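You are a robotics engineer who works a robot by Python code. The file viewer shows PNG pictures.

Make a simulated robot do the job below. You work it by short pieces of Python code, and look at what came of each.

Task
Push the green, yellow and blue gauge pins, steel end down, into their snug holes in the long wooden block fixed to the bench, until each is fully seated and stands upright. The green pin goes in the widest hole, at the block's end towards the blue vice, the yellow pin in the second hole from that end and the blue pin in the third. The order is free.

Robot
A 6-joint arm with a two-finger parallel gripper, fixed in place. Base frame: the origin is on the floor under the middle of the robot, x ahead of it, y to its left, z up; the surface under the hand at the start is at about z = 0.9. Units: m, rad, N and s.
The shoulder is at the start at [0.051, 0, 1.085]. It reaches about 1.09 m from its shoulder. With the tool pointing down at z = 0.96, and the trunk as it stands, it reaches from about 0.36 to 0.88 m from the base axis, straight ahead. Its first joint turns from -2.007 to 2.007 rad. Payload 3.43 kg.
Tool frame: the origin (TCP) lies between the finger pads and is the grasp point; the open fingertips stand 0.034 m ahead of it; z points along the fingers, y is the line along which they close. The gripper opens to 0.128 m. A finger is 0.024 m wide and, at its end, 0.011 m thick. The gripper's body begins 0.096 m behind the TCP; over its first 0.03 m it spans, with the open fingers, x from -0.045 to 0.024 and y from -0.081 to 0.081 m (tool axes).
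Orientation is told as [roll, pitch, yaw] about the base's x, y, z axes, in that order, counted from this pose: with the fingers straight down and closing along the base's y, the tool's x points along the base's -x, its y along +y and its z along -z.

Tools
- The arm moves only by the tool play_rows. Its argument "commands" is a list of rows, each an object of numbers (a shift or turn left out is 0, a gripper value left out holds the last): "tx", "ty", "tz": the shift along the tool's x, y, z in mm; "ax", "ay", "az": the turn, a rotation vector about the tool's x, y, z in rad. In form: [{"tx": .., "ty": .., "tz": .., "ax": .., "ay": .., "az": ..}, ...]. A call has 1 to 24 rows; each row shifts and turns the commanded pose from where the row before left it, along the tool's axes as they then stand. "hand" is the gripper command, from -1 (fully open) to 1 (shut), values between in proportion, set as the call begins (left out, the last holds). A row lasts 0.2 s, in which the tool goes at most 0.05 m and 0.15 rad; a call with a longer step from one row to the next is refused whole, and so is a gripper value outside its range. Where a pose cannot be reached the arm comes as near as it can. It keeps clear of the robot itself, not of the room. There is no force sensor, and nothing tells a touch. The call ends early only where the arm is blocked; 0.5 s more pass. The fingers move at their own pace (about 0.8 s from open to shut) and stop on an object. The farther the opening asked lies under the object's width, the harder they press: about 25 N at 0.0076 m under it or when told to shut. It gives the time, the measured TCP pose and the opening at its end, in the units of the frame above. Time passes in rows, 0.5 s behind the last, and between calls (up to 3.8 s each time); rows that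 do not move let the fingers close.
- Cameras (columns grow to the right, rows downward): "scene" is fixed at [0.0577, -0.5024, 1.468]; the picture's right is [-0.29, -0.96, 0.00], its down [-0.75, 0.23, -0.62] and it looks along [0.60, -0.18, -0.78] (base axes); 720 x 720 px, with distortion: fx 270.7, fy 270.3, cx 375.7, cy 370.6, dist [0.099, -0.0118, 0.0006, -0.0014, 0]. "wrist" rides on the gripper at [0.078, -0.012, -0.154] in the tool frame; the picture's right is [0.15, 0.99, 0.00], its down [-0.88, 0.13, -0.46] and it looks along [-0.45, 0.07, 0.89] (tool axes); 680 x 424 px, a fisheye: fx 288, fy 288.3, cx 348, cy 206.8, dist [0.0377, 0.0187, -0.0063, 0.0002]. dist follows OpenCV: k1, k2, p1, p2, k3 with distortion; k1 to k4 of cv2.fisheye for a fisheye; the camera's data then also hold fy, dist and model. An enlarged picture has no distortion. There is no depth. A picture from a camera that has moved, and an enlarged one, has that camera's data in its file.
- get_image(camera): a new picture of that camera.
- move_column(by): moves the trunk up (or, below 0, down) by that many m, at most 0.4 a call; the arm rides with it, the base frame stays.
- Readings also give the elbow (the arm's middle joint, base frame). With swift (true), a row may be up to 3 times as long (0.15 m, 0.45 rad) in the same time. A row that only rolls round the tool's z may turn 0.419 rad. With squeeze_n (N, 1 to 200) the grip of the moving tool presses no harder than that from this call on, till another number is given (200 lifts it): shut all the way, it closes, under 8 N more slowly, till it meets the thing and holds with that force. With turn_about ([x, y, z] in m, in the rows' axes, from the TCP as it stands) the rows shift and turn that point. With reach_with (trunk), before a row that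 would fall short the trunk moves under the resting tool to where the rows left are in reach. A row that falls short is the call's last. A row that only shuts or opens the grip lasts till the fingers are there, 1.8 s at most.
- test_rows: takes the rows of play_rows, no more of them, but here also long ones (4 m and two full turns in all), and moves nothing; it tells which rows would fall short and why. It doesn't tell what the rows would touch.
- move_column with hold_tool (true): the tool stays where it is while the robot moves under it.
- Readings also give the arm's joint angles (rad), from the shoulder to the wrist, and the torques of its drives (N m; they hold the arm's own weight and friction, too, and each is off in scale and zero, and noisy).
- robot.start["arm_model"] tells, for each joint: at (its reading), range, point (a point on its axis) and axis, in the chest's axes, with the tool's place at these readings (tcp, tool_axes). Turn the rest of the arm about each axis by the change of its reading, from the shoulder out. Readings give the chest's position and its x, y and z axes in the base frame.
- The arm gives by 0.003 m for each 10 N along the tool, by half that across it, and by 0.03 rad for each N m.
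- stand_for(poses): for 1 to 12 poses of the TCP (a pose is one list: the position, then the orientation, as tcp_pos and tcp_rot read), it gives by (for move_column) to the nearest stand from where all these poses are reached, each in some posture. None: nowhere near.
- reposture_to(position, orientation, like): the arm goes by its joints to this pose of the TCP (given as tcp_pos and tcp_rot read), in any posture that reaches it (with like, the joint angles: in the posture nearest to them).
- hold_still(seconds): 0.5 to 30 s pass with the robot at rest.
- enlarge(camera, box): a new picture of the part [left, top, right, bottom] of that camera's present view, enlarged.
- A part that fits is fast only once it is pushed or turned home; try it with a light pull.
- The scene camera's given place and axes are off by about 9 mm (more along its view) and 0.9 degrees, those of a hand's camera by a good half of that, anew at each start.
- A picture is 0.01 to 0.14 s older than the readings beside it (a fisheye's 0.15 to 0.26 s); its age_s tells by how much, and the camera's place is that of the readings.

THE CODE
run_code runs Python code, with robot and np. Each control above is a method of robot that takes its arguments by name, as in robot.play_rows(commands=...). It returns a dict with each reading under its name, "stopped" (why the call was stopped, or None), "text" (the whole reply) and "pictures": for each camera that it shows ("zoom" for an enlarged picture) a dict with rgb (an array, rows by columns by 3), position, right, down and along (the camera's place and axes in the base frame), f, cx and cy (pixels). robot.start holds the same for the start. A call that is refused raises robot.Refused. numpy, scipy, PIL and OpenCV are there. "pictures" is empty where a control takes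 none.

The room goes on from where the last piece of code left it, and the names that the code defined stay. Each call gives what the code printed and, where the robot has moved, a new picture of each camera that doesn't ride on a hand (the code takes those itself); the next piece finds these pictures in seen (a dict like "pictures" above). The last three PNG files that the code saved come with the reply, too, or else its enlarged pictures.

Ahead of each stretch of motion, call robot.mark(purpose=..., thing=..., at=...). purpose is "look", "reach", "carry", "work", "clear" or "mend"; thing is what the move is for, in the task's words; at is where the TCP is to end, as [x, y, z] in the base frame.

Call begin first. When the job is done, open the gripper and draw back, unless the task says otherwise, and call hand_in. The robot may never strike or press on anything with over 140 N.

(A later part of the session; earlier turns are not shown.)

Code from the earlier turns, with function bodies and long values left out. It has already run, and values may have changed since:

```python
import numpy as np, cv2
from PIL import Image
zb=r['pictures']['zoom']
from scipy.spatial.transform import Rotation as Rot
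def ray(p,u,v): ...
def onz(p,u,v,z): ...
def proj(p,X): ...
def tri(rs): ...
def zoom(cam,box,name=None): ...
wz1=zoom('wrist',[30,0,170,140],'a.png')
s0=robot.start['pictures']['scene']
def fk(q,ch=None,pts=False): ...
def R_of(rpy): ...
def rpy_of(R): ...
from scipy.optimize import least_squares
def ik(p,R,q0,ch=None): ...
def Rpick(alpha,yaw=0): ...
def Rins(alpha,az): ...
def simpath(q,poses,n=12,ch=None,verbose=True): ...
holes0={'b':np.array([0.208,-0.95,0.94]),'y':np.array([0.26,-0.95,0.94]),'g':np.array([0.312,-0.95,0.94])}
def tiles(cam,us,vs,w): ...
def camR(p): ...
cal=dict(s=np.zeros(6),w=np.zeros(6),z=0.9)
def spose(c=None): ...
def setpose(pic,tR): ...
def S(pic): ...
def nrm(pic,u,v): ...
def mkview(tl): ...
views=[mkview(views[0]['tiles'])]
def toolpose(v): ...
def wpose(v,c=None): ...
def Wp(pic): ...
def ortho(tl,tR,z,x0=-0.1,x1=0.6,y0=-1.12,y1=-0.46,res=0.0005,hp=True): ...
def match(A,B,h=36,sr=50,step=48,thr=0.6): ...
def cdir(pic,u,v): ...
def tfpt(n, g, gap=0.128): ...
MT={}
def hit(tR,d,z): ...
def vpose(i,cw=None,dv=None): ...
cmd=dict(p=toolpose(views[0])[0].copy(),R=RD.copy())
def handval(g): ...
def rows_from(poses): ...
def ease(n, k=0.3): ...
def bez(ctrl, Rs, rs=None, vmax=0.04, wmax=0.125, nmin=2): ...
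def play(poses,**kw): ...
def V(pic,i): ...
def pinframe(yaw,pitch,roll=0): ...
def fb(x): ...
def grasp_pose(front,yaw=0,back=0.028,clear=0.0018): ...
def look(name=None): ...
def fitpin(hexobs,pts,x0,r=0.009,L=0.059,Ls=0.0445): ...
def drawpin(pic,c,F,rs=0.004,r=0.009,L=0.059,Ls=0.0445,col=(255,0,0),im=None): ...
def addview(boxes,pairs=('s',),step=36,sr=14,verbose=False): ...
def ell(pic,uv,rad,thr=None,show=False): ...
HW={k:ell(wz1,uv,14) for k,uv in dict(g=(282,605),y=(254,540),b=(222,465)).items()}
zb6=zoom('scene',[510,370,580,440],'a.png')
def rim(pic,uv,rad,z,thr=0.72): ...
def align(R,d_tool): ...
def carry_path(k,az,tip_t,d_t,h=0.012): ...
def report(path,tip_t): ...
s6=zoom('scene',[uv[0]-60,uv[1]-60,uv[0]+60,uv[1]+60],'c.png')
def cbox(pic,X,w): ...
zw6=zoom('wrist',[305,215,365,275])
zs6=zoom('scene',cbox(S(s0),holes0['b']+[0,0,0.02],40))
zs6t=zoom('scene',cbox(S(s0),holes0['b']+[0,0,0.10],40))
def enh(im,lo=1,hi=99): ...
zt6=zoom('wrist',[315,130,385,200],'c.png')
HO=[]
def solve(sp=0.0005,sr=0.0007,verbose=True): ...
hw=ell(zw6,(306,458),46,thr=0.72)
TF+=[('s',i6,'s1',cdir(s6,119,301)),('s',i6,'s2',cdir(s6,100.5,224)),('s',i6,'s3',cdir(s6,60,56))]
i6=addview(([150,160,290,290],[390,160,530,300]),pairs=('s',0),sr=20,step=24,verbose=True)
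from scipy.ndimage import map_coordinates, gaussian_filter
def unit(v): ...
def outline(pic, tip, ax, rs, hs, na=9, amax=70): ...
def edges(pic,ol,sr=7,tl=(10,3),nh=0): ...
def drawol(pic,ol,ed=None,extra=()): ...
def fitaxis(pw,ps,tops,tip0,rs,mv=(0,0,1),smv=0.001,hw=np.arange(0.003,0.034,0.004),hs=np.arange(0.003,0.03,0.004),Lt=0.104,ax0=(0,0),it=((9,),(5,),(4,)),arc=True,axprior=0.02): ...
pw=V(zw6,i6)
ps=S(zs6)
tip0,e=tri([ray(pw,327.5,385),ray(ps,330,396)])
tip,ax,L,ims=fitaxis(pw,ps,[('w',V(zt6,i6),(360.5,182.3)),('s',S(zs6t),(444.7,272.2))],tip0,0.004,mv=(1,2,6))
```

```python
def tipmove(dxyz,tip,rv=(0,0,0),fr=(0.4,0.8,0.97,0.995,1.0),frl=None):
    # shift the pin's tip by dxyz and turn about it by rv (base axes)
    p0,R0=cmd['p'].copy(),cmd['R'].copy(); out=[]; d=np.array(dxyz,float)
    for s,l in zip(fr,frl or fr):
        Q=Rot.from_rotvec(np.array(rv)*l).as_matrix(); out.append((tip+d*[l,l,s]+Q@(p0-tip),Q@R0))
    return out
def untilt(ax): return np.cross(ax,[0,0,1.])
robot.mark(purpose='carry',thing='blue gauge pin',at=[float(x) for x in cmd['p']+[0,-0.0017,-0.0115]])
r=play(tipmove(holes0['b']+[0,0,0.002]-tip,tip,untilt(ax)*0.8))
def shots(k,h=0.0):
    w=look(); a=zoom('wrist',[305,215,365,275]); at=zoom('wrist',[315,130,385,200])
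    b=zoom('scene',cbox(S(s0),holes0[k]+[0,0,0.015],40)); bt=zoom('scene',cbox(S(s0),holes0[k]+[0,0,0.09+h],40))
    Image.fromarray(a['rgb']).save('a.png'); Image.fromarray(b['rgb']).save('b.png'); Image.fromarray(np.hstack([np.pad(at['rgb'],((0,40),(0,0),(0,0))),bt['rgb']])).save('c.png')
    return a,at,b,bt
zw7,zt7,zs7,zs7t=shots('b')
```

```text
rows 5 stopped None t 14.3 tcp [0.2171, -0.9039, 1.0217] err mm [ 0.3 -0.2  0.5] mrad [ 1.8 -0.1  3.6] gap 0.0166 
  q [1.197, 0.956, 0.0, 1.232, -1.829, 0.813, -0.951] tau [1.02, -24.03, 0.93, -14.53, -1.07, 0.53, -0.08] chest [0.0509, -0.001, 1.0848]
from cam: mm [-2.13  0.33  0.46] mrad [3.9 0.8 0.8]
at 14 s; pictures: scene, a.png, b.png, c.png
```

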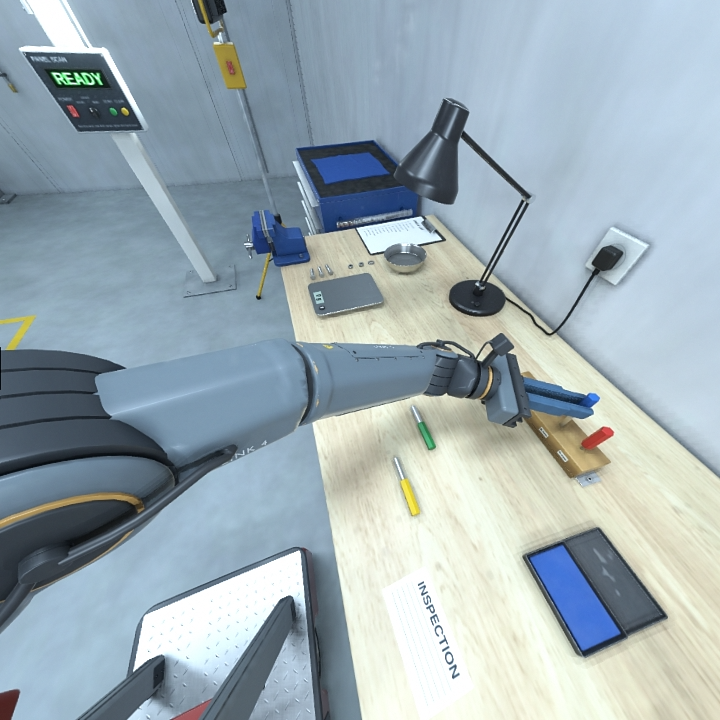

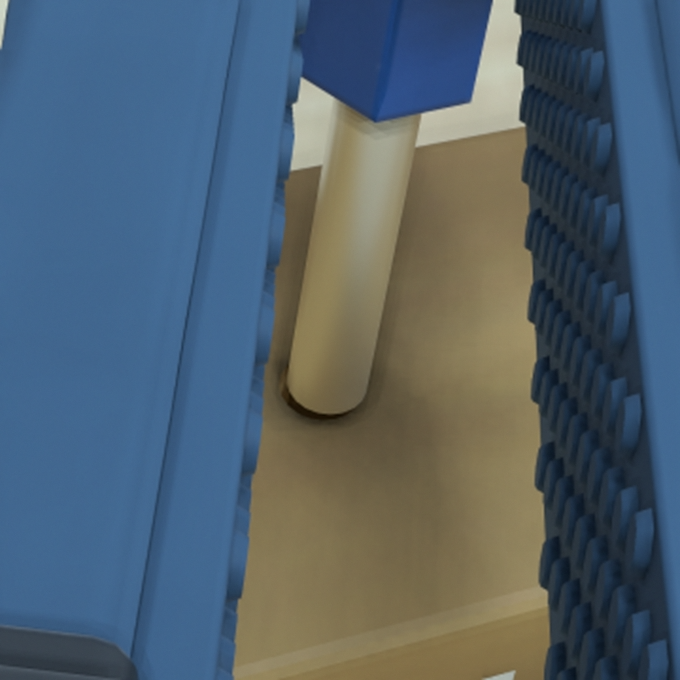

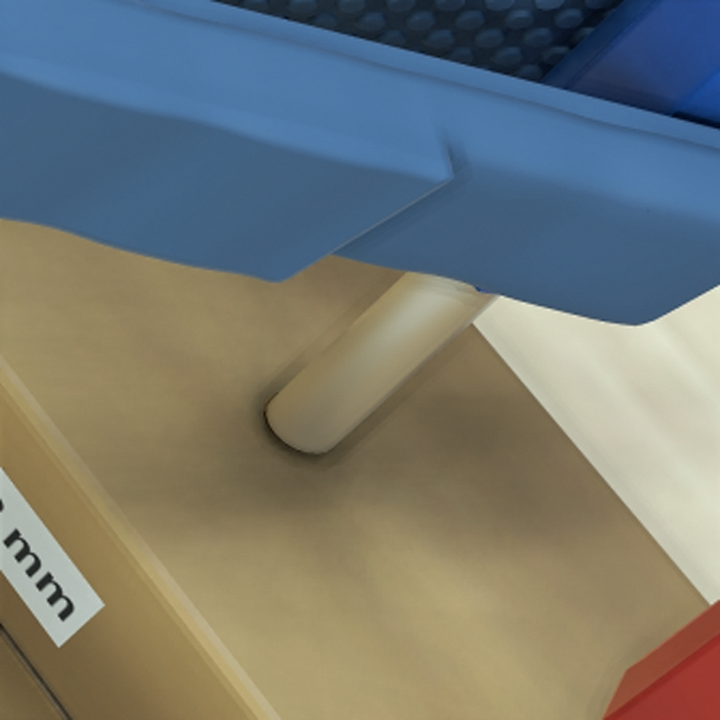

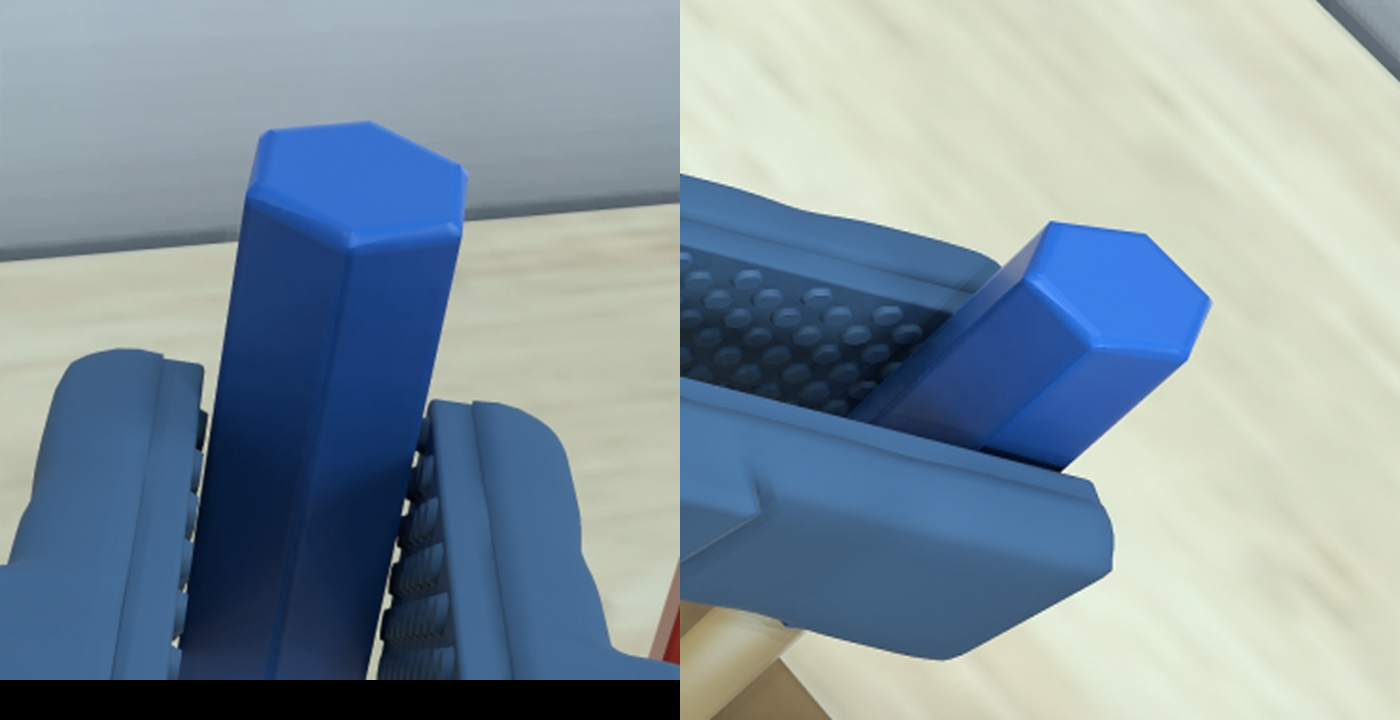

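```python
def darkrim(pic,c,R,a0,a1,n=13,rr=(-0.0004,0.0016)):
    # outer edge of the dark crescent around c on the block's top; angles from the direction towards the camera
    g=gaussian_filter(pic['rgb'].astype(np.float32).mean(-1),0.8); v=np.array(pic['position'])-c; b=np.arctan2(v[1],v[0]); P=[]
    for a in b+np.radians(np.linspace(a0,a1,n)):
        e=np.array([np.cos(a),np.sin(a),0]); rs_=np.arange(R+rr[0]-0.001,R+rr[1],0.00002); U=np.array([proj(pic,c+e*r) for r in rs_])
        pr=map_coordinates(g,[U[:,1],U[:,0]],order=1); k0=pr.argmin(); d=pr[10:]-pr[:-10]; d[:max(k0-5,0)]=-99; k=d.argmax(); P.append(np.r_[c+e*rs_[k+5],d[k],pr[k0]])
    P=np.array(P); w=np.clip(P[:,3]/np.median(P[:,3]),0,1)
    s=least_squares(lambda x:(np.linalg.norm(P[:,:2]-x,axis=1)-R)*1e3*w,c[:2],loss='soft_l1',f_scale=0.05,x_scale=1e-3); print('rim res',s.fun.round(2))
    return np.r_[s.x,c[2]],P
i7=addview(([150,160,290,290],[390,160,530,300]),pairs=('s',i6),sr=16,step=24)
pw=V(zw7,i7); c0=onz(pw,324,388,holes0['b'][2]); c,P=darkrim(pw,c0,0.0041,-45,45); print('hole seen by wrist - hole mm',(c-holes0['b'])*1e3,proj(pw,c))
pw['position']=pw['position']-(c-holes0['b']); pwt=setpose(zt7,(pw['position'],camR(pw))); ps=S(zs7)
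tops=[('w',pwt,(360.5,182.3)),('s',S(zs7t),np.mean([(1052,221),(1145,233),(1211,300),(1187,359),(1091,347),(1027,279)],0)-[680,0])]
tip,ax,L,ims=fitaxis(pw,ps,tops,holes0['b']+[0,0.0005,0.0015],0.00395,smv=0.0002,Lt=0.1033,hs=np.arange(0.003,0.036,0.003))
print('tip - hole mm',(tip-holes0['b'])*1e3)
ring=[holes0['b']+0.0041*np.array([np.cos(a),np.sin(a),0]) for a in np.linspace(0,6.28,24)]
def crop(im,pic,X,w=110,up=3):
    u=proj(pic,X).astype(int); return cv2.resize(im[max(u[1]-w,0):u[1]+w,max(u[0]-w,0):u[0]+w],(2*w*up,2*w*up),interpolation=cv2.INTER_CUBIC)
def showring(pics,ims,k,R):
    out=[]
    for pic,im in zip(pics,ims):
        im=im.copy()
        for a in np.linspace(0,6.28,24):
            u=proj(pic,holes0[k]+R*np.array([np.cos(a),np.sin(a),0])); cv2.circle(im,(int(u[0]*16),int(u[1]*16)),10,(255,255,0),-1,cv2.LINE_AA,4)
        out.append(crop(im,pic,holes0[k]+[0,0,0.005]))
    Image.fromarray(np.hstack(out)).save('a.png')
showring([pw,ps],ims,'b',0.0041)
```

```text
view 6 [118, 176] dv [ 1.75  0.21  0.37 -1.64  0.2  -0.14] z 0.8998852082140223
rim res [ 0.04 -0.02 -0.02  0.03  0.02  0.01 -0.04  0.   -0.09  0.01 -0.05  0.03  0.07]
hole seen by wrist - hole mm [0.0503 0.1024 0.    ] [320.3861 387.0176]
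tip [ 0.2041 -0.9293  0.9427] tilt mrad [ 0.4 -0.3] stale mm [ 0.05 -0.02  0.44] L 103.95 dia 7.98 rms 0.45 sd [0.05 0.16 0.21 1.05 1.85]
tip - hole mm [-0.3338  0.5594  0.9495]
at 14 s; pictures: a.png
```

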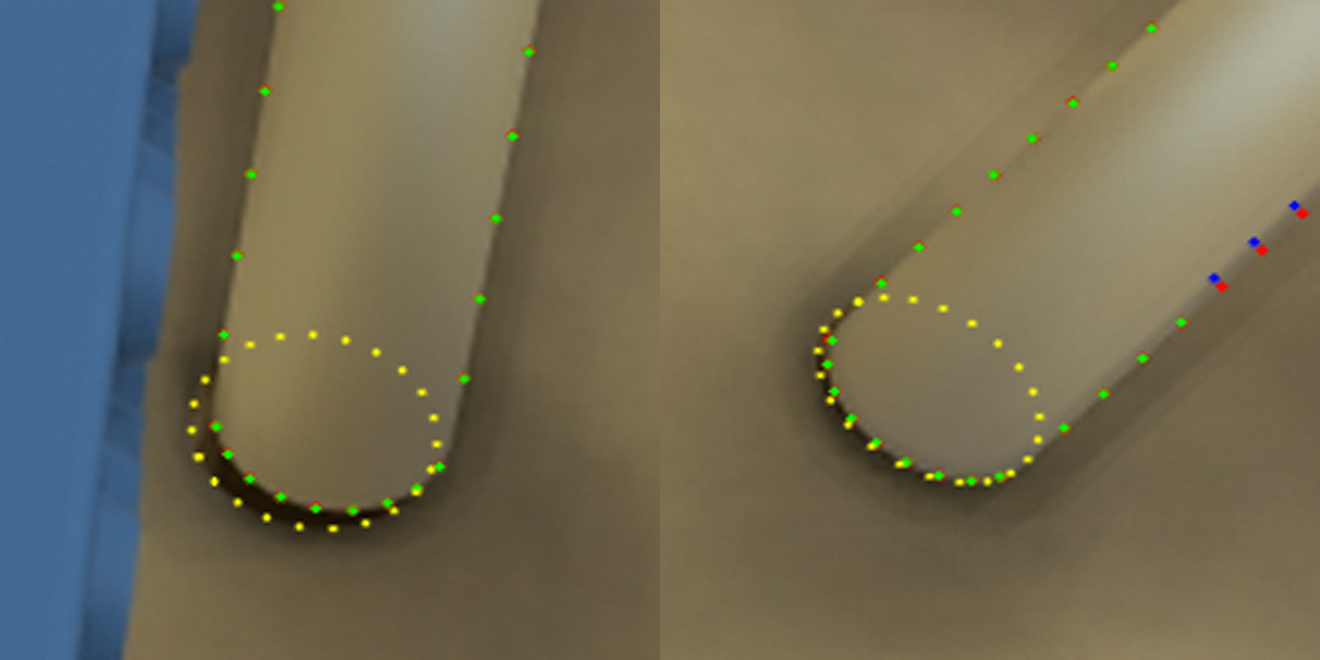

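```python
robot.mark(purpose='work',thing='blue gauge pin',at=[float(x) for x in cmd['p']+[0.0003,-0.0005,-0.035]])
d=holes0['b']-tip
r=play(tipmove([d[0],d[1],-0.003],tip,fr=(0.0,0.1,0.5,0.95,1.0),frl=(0.8,1,1,1,1)))
zw8,zt8,zs8,zs8t=shots('b')
```

```text
rows 5 stopped None t 15.4 tcp [0.2173, -0.9045, 1.0209] err mm [ 0.1 -0.2  2.7] mrad [-1.   0.9  0.6] gap 0.0166 
  q [1.196, 0.963, 0.0, 1.223, -1.831, 0.815, -0.949] tau [0.6, -21.67, 0.94, -11.25, -0.07, 0.13, -0.13] chest [0.0509, -0.0008, 1.0849]
from cam: mm [-1.45  0.31  2.65] mrad [-2.   2.8 -0.6]
at 15 s; pictures: scene, a.png, b.png, c.png
```

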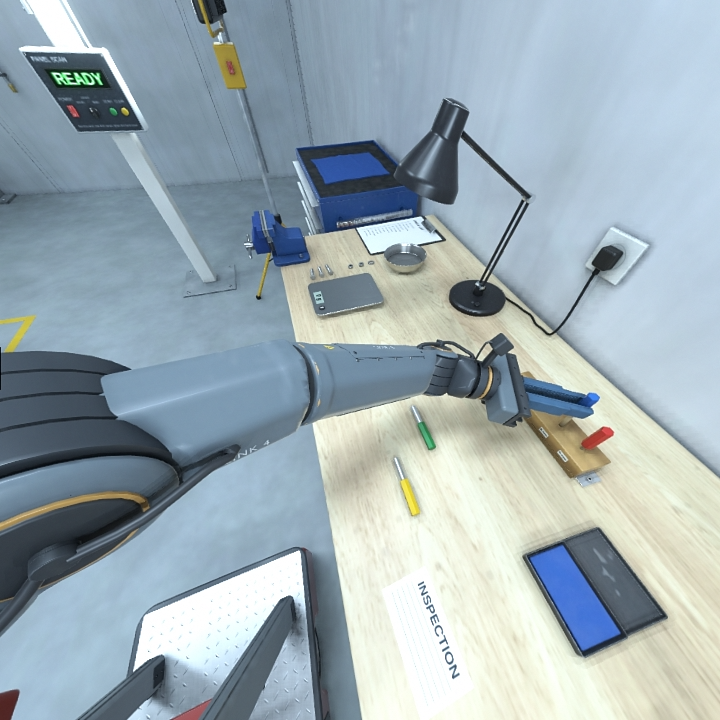

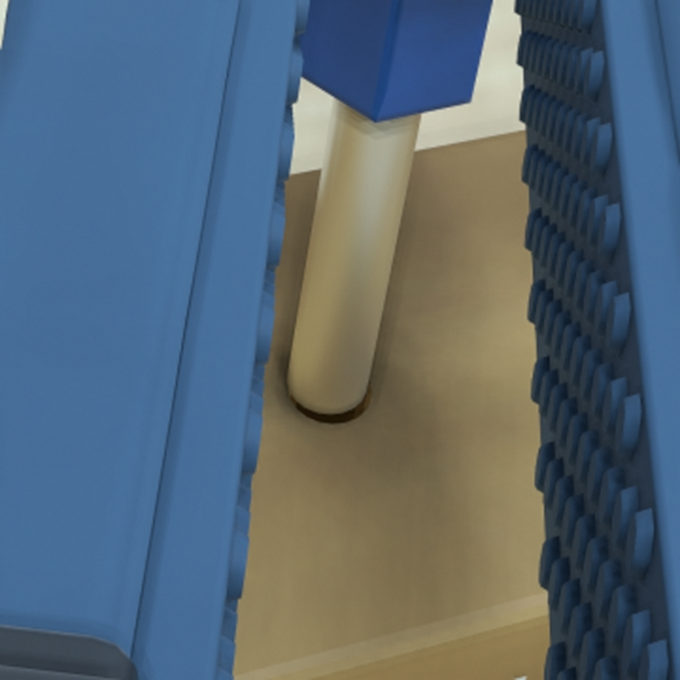

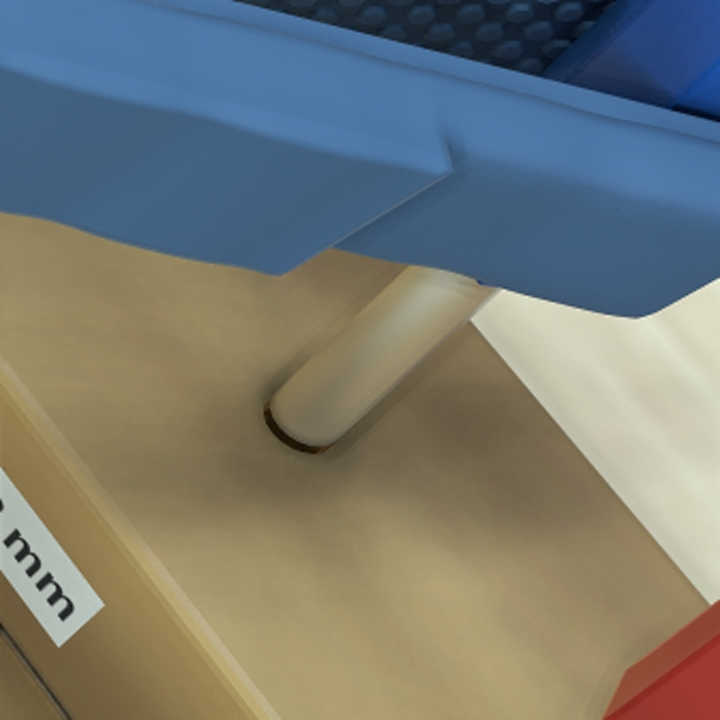

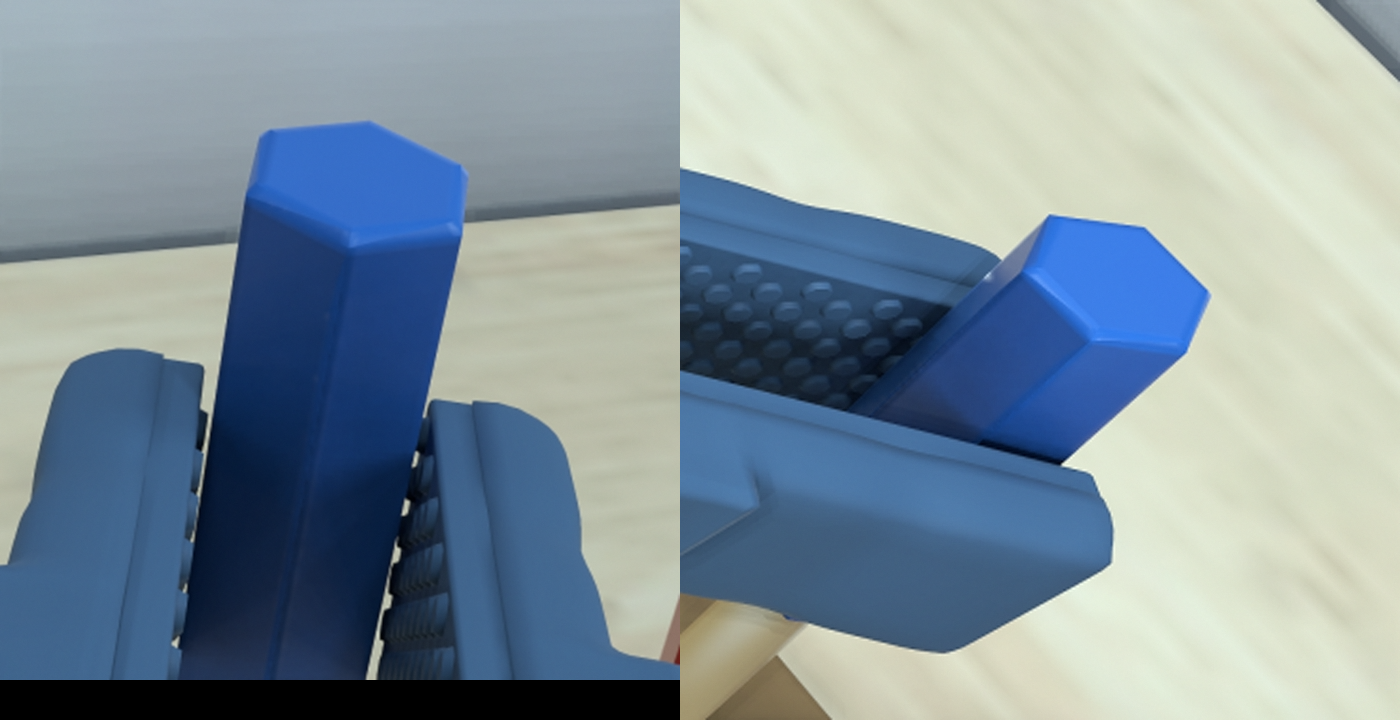

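```python
def measure(k,zw,zt,zs,zst,topw,tops_,R,rs,guess_w,tipg,arcs=(-45,45),Lt=0.1037,addv=True,ax0=(0,0),hs=np.arange(0.003,0.036,0.003),prev=None):
    i=addview(([150,160,290,290],[390,160,530,300]),pairs=('s',len(views)-1) if prev is None else prev,sr=16,step=24) if addv else len(views)-1
    pw=V(zw,i); c0=onz(pw,*guess_w,holes0[k][2]); c,P=darkrim(pw,c0,R,*arcs); print('hole seen by wrist - hole mm',(c-holes0[k])*1e3,proj(pw,c))
    pw['position']=pw['position']-(c-holes0[k]); pwt=setpose(zt,(pw['position'],camR(pw))); ps=S(zs)
    tops=[('w',pwt,topw),('s',S(zst),tops_)]
    tip,ax,L,ims=fitaxis(pw,ps,tops,holes0[k]+tipg,rs,smv=0.0001,Lt=Lt,hs=hs,ax0=ax0)
    print('tip - hole mm',(tip-holes0[k])*1e3); showring([pw,ps],ims,k,R); return tip,ax
tip,ax=measure('b',zw8,zt8,zs8,zs8t,(360.5,182.3),np.mean([(1050,214),(1143,226),(1210,293),(1186,351),(1090,340),(1026,272)],0)-[680,0],0.0041,0.004,(331,391),[0.0003,-0.0005,0.0006])
```

```text
view 7 [115, 174] dv [ 0.42 -0.59  0.07  1.42 -1.1   0.68] z 0.8999066758135386
rim res [ 0.02  0.    0.03 -0.03 -0.01  0.01 -0.01 -0.01 -0.05  0.01  0.03 -0.02  0.03]
hole seen by wrist - hole mm [0.039  0.1042 0.    ] [329.4443 390.3074]
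tip [ 0.2044 -0.9299  0.9427] tilt mrad [1.5 2.9] stale mm [-0.    0.01 -0.01] L 103.48 dia 7.93 rms 0.29 sd [0.05 0.13 0.17 0.74 1.51]
tip - hole mm [ 0.2682 -0.4062  0.9783]
at 15 s; pictures: a.png
```

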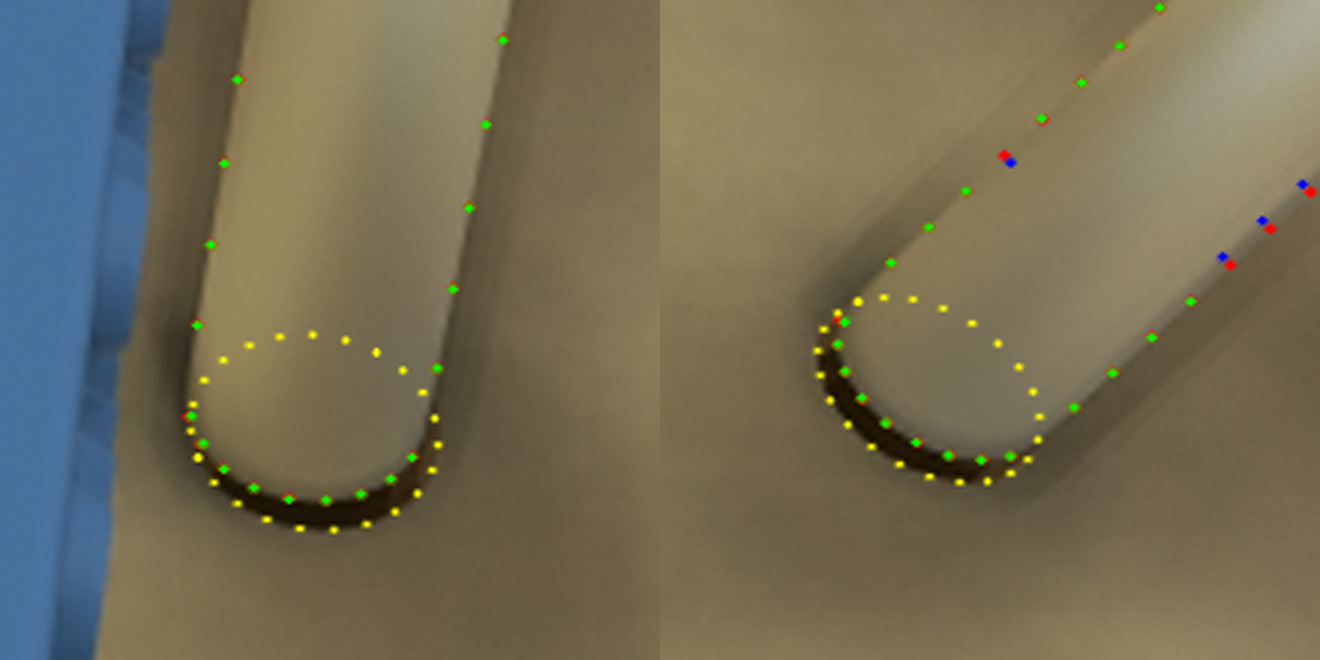

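```python
d=holes0['b']-tip
r=play(tipmove([d[0]*1.5,d[1]*1.5,0.0005],tip,fr=(1,1,1,1,1),frl=(0.3,0.6,0.85,1,1)))
zw9,zt9,zs9,zs9t=shots('b')
```

```text
rows 5 stopped None t 16.7 tcp [0.2166, -0.9049, 1.0183] err mm [-0.2 -1.2 -0.4] mrad [ 1.1 -1.7  2.4] gap 0.0166 
  q [1.197, 0.962, 0.0, 1.23, -1.834, 0.813, -0.942] tau [1.2, -24.23, 1.14, -14.23, -1.04, 0.81, -0.17] chest [0.051, -0.0011, 1.0848]
from cam: mm [0.6  0.26 0.06] mrad [ 0.2 -2.5  0.8]
at 17 s; pictures: scene, a.png, b.png, c.png
```

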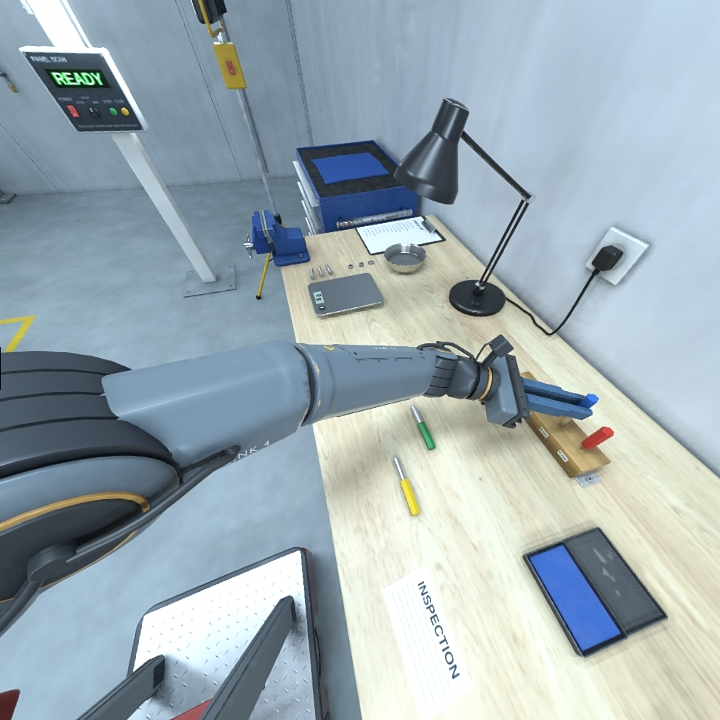

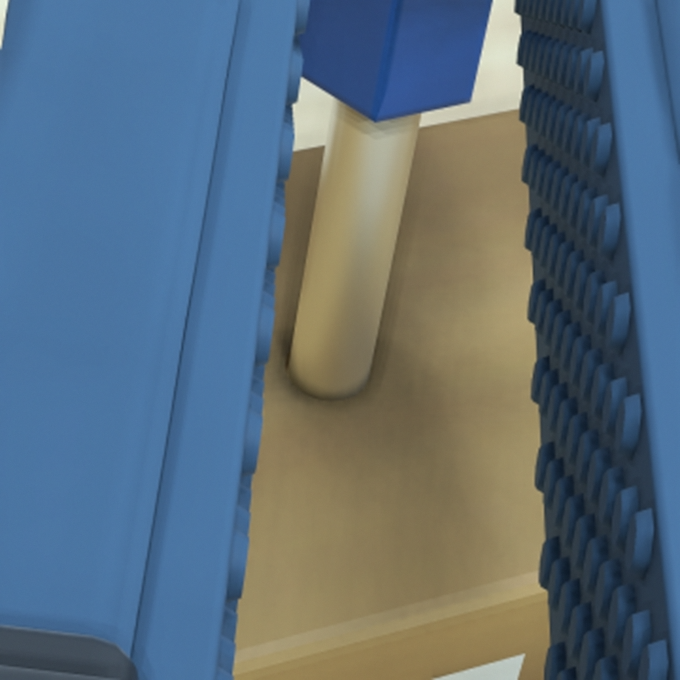

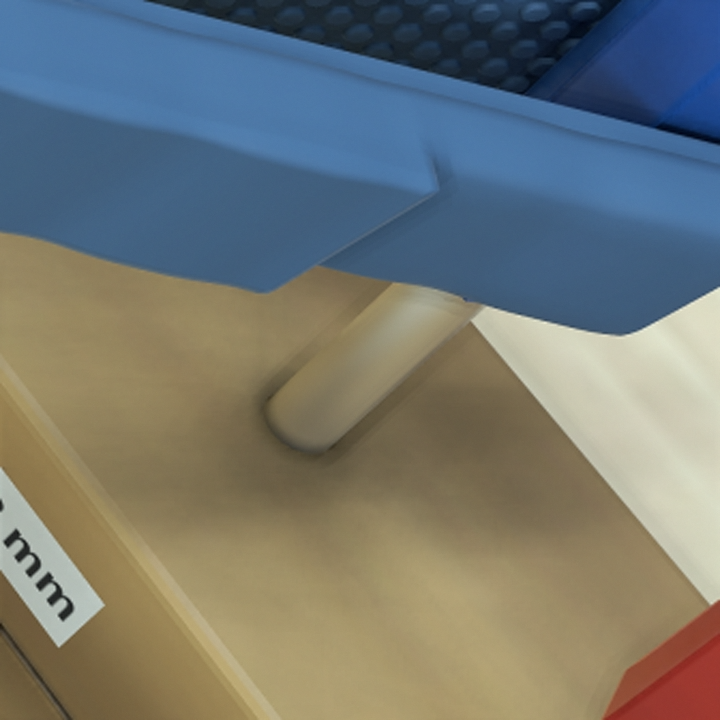

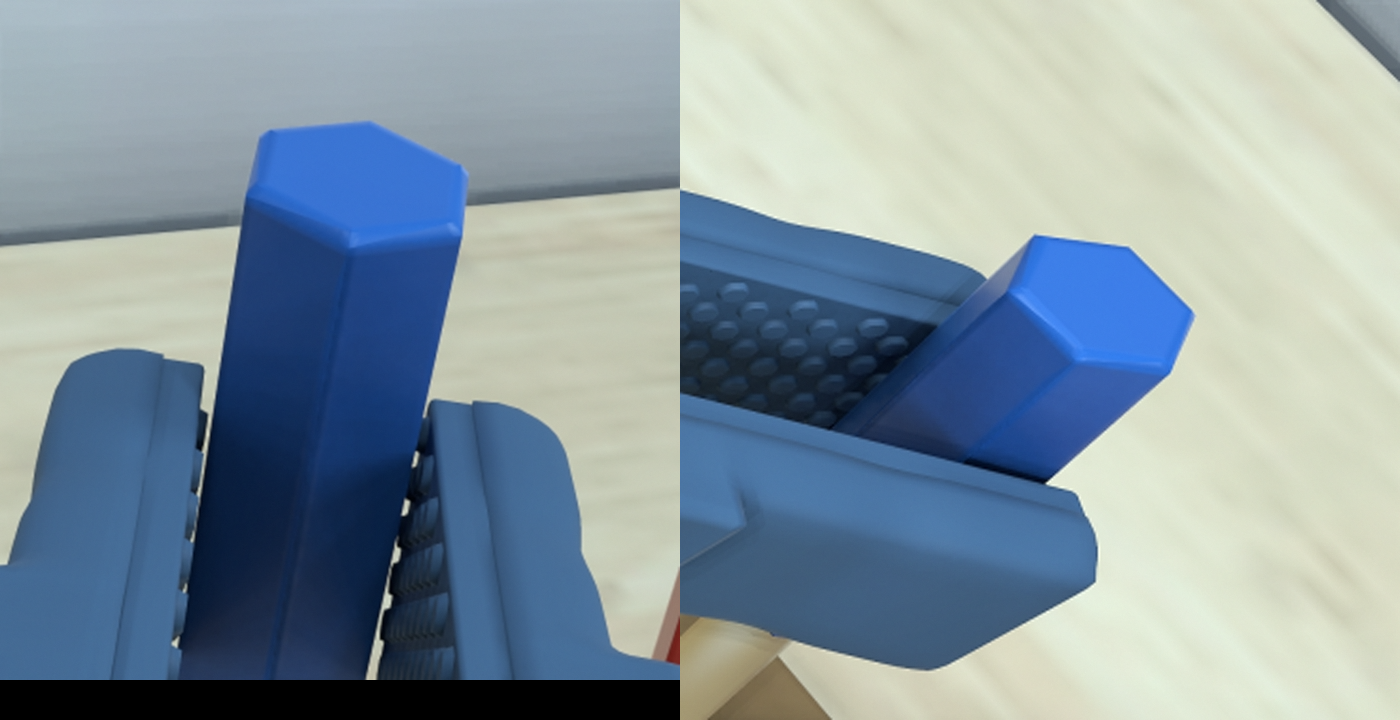

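```python
def topz(pic,uv,xy):
    X,e=tri([ray(S(pic),*uv),(np.r_[xy,0.9],np.array([0,0,1.]))]); return X[2]-holes0['b'][2],2*e[0]
hr=holes0['b']+(holes0['b']-holes0['y'])
print('red top above block',topz(s6,np.mean([(541,420),(577,426),(598,453),(588,474),(553,467),(531,440)],0),hr[:2]))
print('blue top now',topz(zs9t,np.mean([(1035,235),(1128,247),(1194,314),(1170,373),(1075,361),(1011,293)],0)-[680,0],holes0['b'][:2]))
print('blue top on rim',topz(zs8t,np.mean([(1050,214),(1143,226),(1210,293),(1186,351),(1090,340),(1026,272)],0)-[680,0],holes0['b'][:2]))
zr=zoom('scene',cbox(S(s0),hr+[0,0,0.035],50),'a.png')
```

```text
red top above block (np.float64(0.07455026770880924), np.float64(9.973109056163543e-05))
blue top now (np.float64(0.10122118617140385), np.float64(0.00012085125155296434))
blue top on rim (np.float64(0.10466481675851402), np.float64(0.00033910466416319423))
at 17 s; pictures: a.png
```

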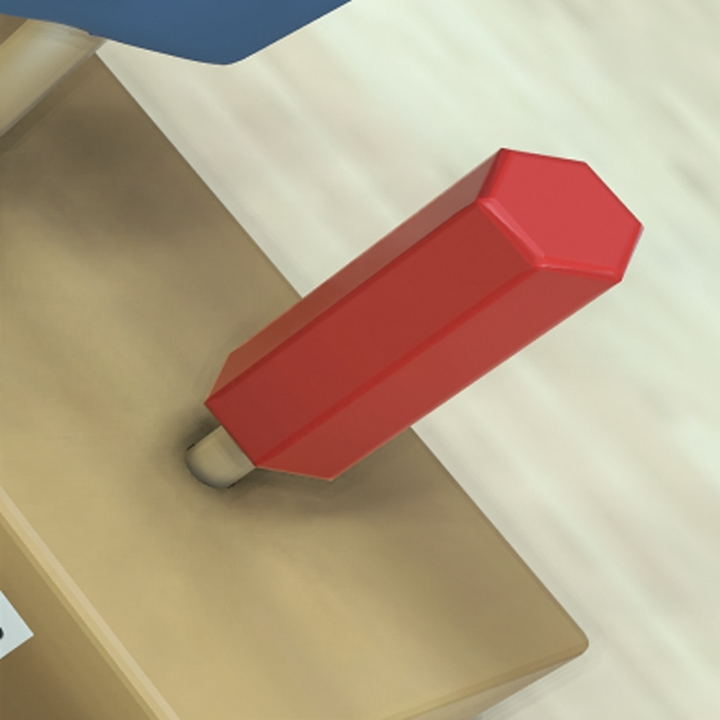

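```python
robot.mark(purpose='work',thing='blue gauge pin',at=[float(x) for x in cmd['p']+[0,0,-0.028]])
r=play(tipmove([0,0,-0.028],tip,fr=(0.08,0.22,0.40,0.58,0.75,0.88,0.96,1.0)))
zw10,zt10,zs10,zs10t=shots('b',-0.015)
```

```text
rows 8 stopped None t 18.4 tcp [0.2171, -0.9032, 0.9909] err mm [0.3 0.5 0.2] mrad [-1.   0.9 -0.4] gap 0.0166 
  q [1.196, 1.0, 0.0, 1.227, -1.869, 0.826, -0.895] tau [0.5, -23.41, 0.22, -13.33, -0.75, 0.77, -0.03] chest [0.0509, -0.0011, 1.0848]
from cam: mm [-2.    0.49  0.96] mrad [-0.7  0.6  0.3]
at 18 s; pictures: scene, a.png, b.png, c.png
```

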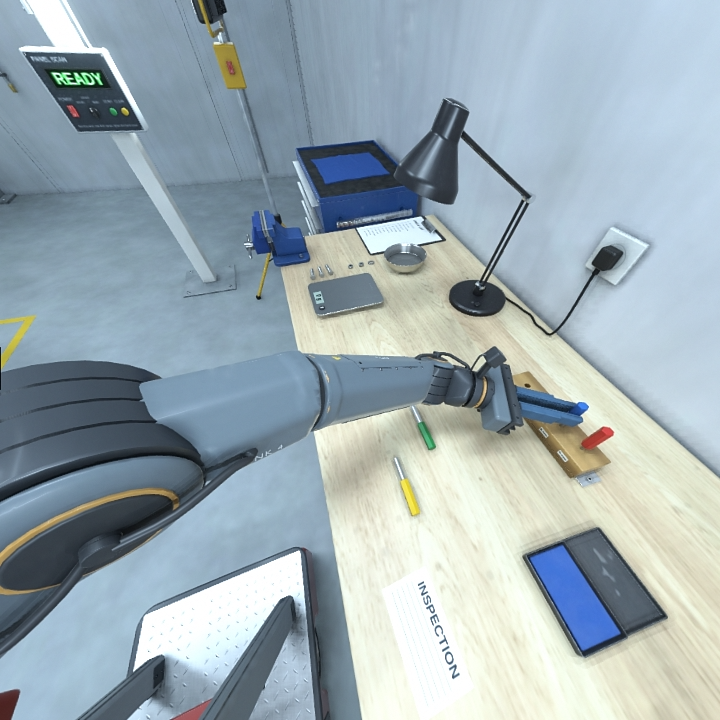

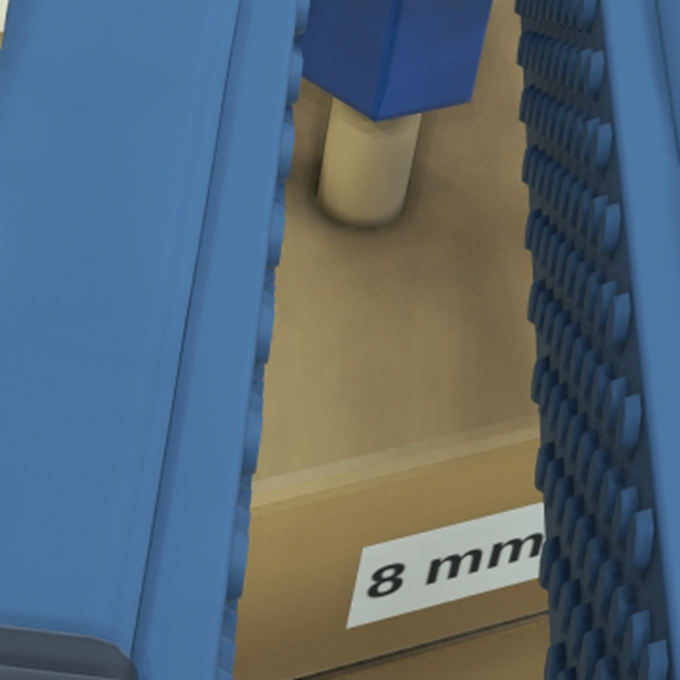

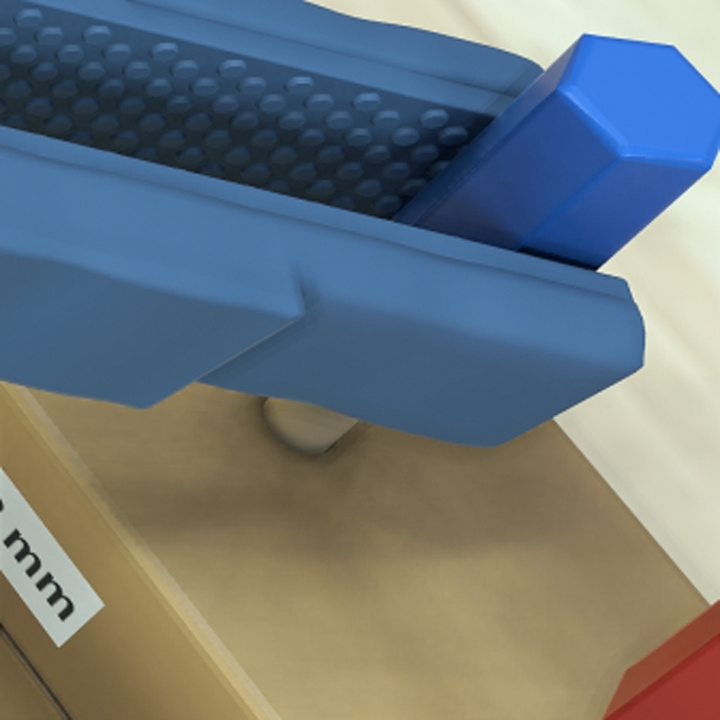

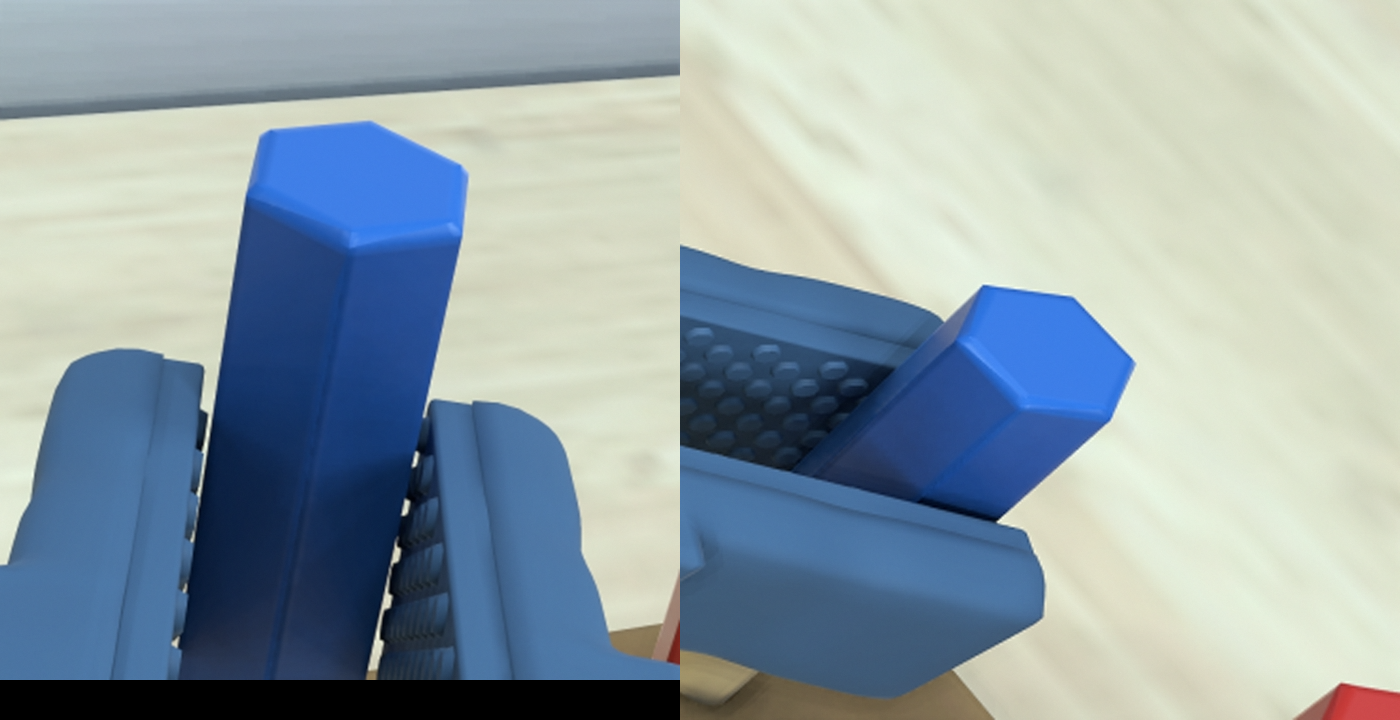

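```python
print('blue top',topz(zs10t,np.mean([(984,285),(1074,297),(1135,362),(1112,419),(1022,407),(959,342)],0)-[680,0],holes0['b'][:2]))
r=play(tipmove([0,0,-0.003],tip,fr=(0.5,0.9,1.0)))
zw11,zt11,zs11,zs11t=shots('b',-0.015)
```

```text
blue top (np.float64(0.07463183768803772), np.float64(0.00011448395436154539))
rows 3 stopped None t 19.0 tcp [0.217, -0.9039, 0.9916] err mm [ 0.2 -0.2  3.9] mrad [-5.8  2.6  3.5] gap 0.0166 
  q [1.196, 1.004, 0.0, 1.227, -1.876, 0.829, -0.888] tau [0.07, -21.39, 0.87, -10.94, 0.1, 0.2, -0.03] chest [0.0509, -0.0009, 1.0849]
from cam: mm [-0.27  0.45  3.51] mrad [-6.6  3.3  1.6]
at 19 s; pictures: scene, a.png, b.png, c.png
```

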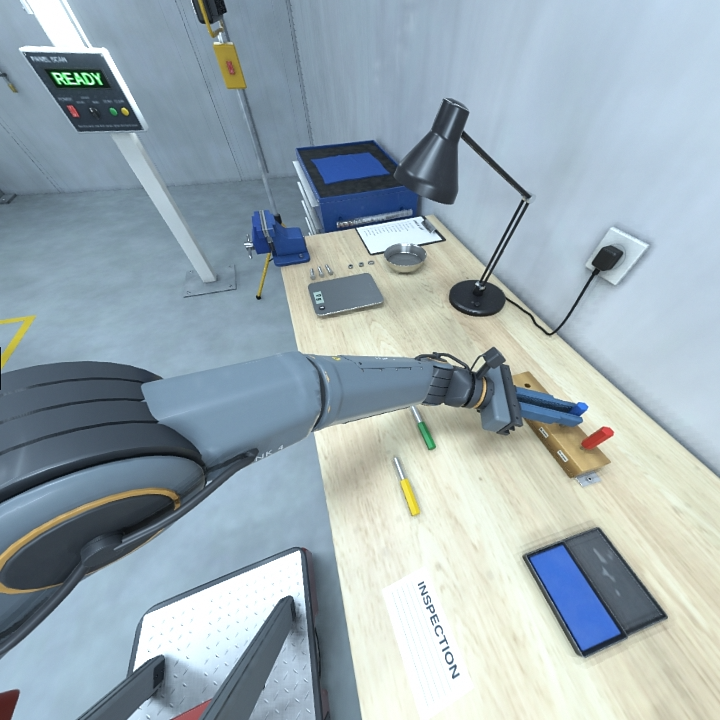

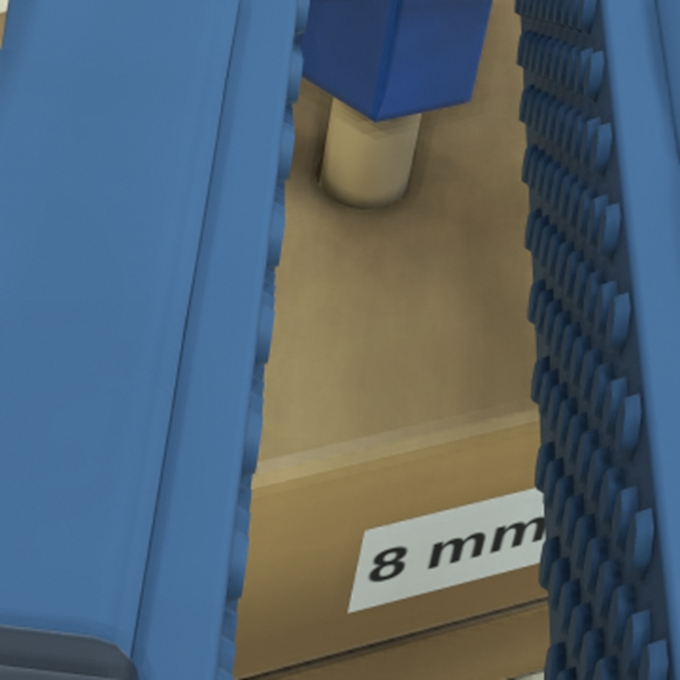

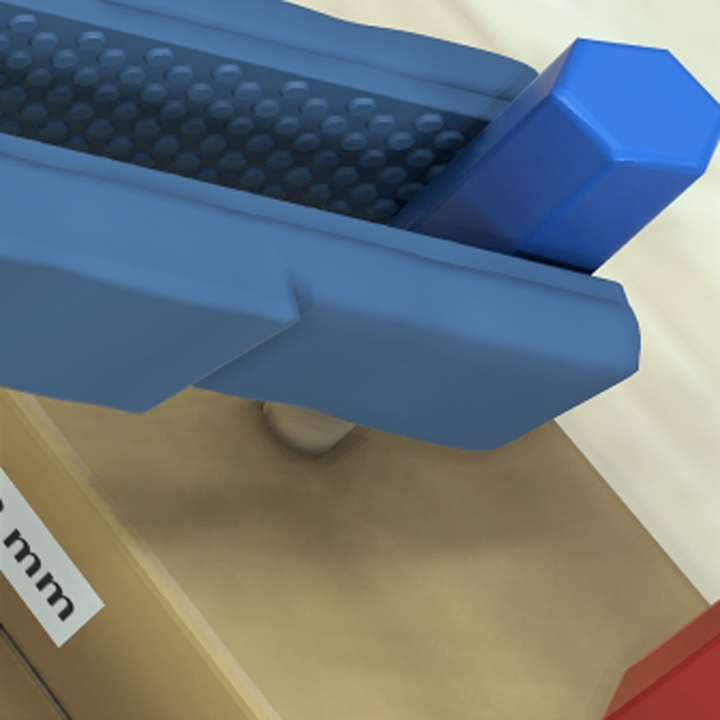

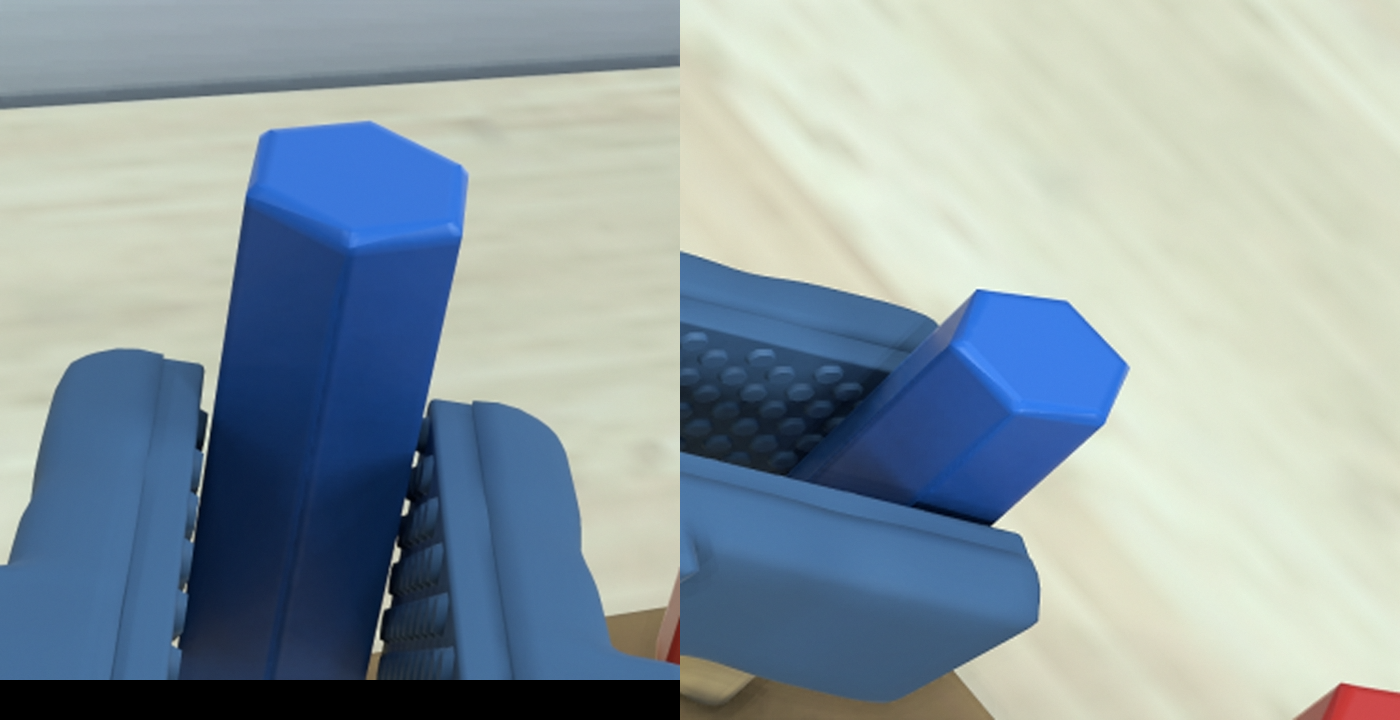

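```python
print('blue top',topz(zs11t,np.mean([(978,289),(1068,301),(1130,367),(1106,424),(1016,412),(953,346)],0)-[680,0],holes0['b'][:2]))
# seam height on the block's front face
for a,b in [((423,561),None)]:
    pass
c_top=onz(S(zb),463,537,holes0['b'][2]); print('front top corner',c_top)
for n,uv in dict(seam=(424,560),bottom=(413,569)).items():
    X,e=tri([ray(S(zb),*uv),(np.r_[c_top[:2],0.9],np.array([0,0,1.]))]); print(n,X,e[0]*2)
zy=zoom('scene',[370,450,445,525],'a.png'); zg=zoom('scene',[392,395,457,460],'b.png')
```

```text
blue top (np.float64(0.07361353616796507), np.float64(0.00017410281773781012))
front top corner [ 0.1196 -0.8999  0.9417]
seam [ 0.1197 -0.8999  0.9123] 0.0001880129508690083
bottom [ 0.1193 -0.9     0.9024] 0.0005181101888045495
at 19 s; pictures: a.png, b.png
```

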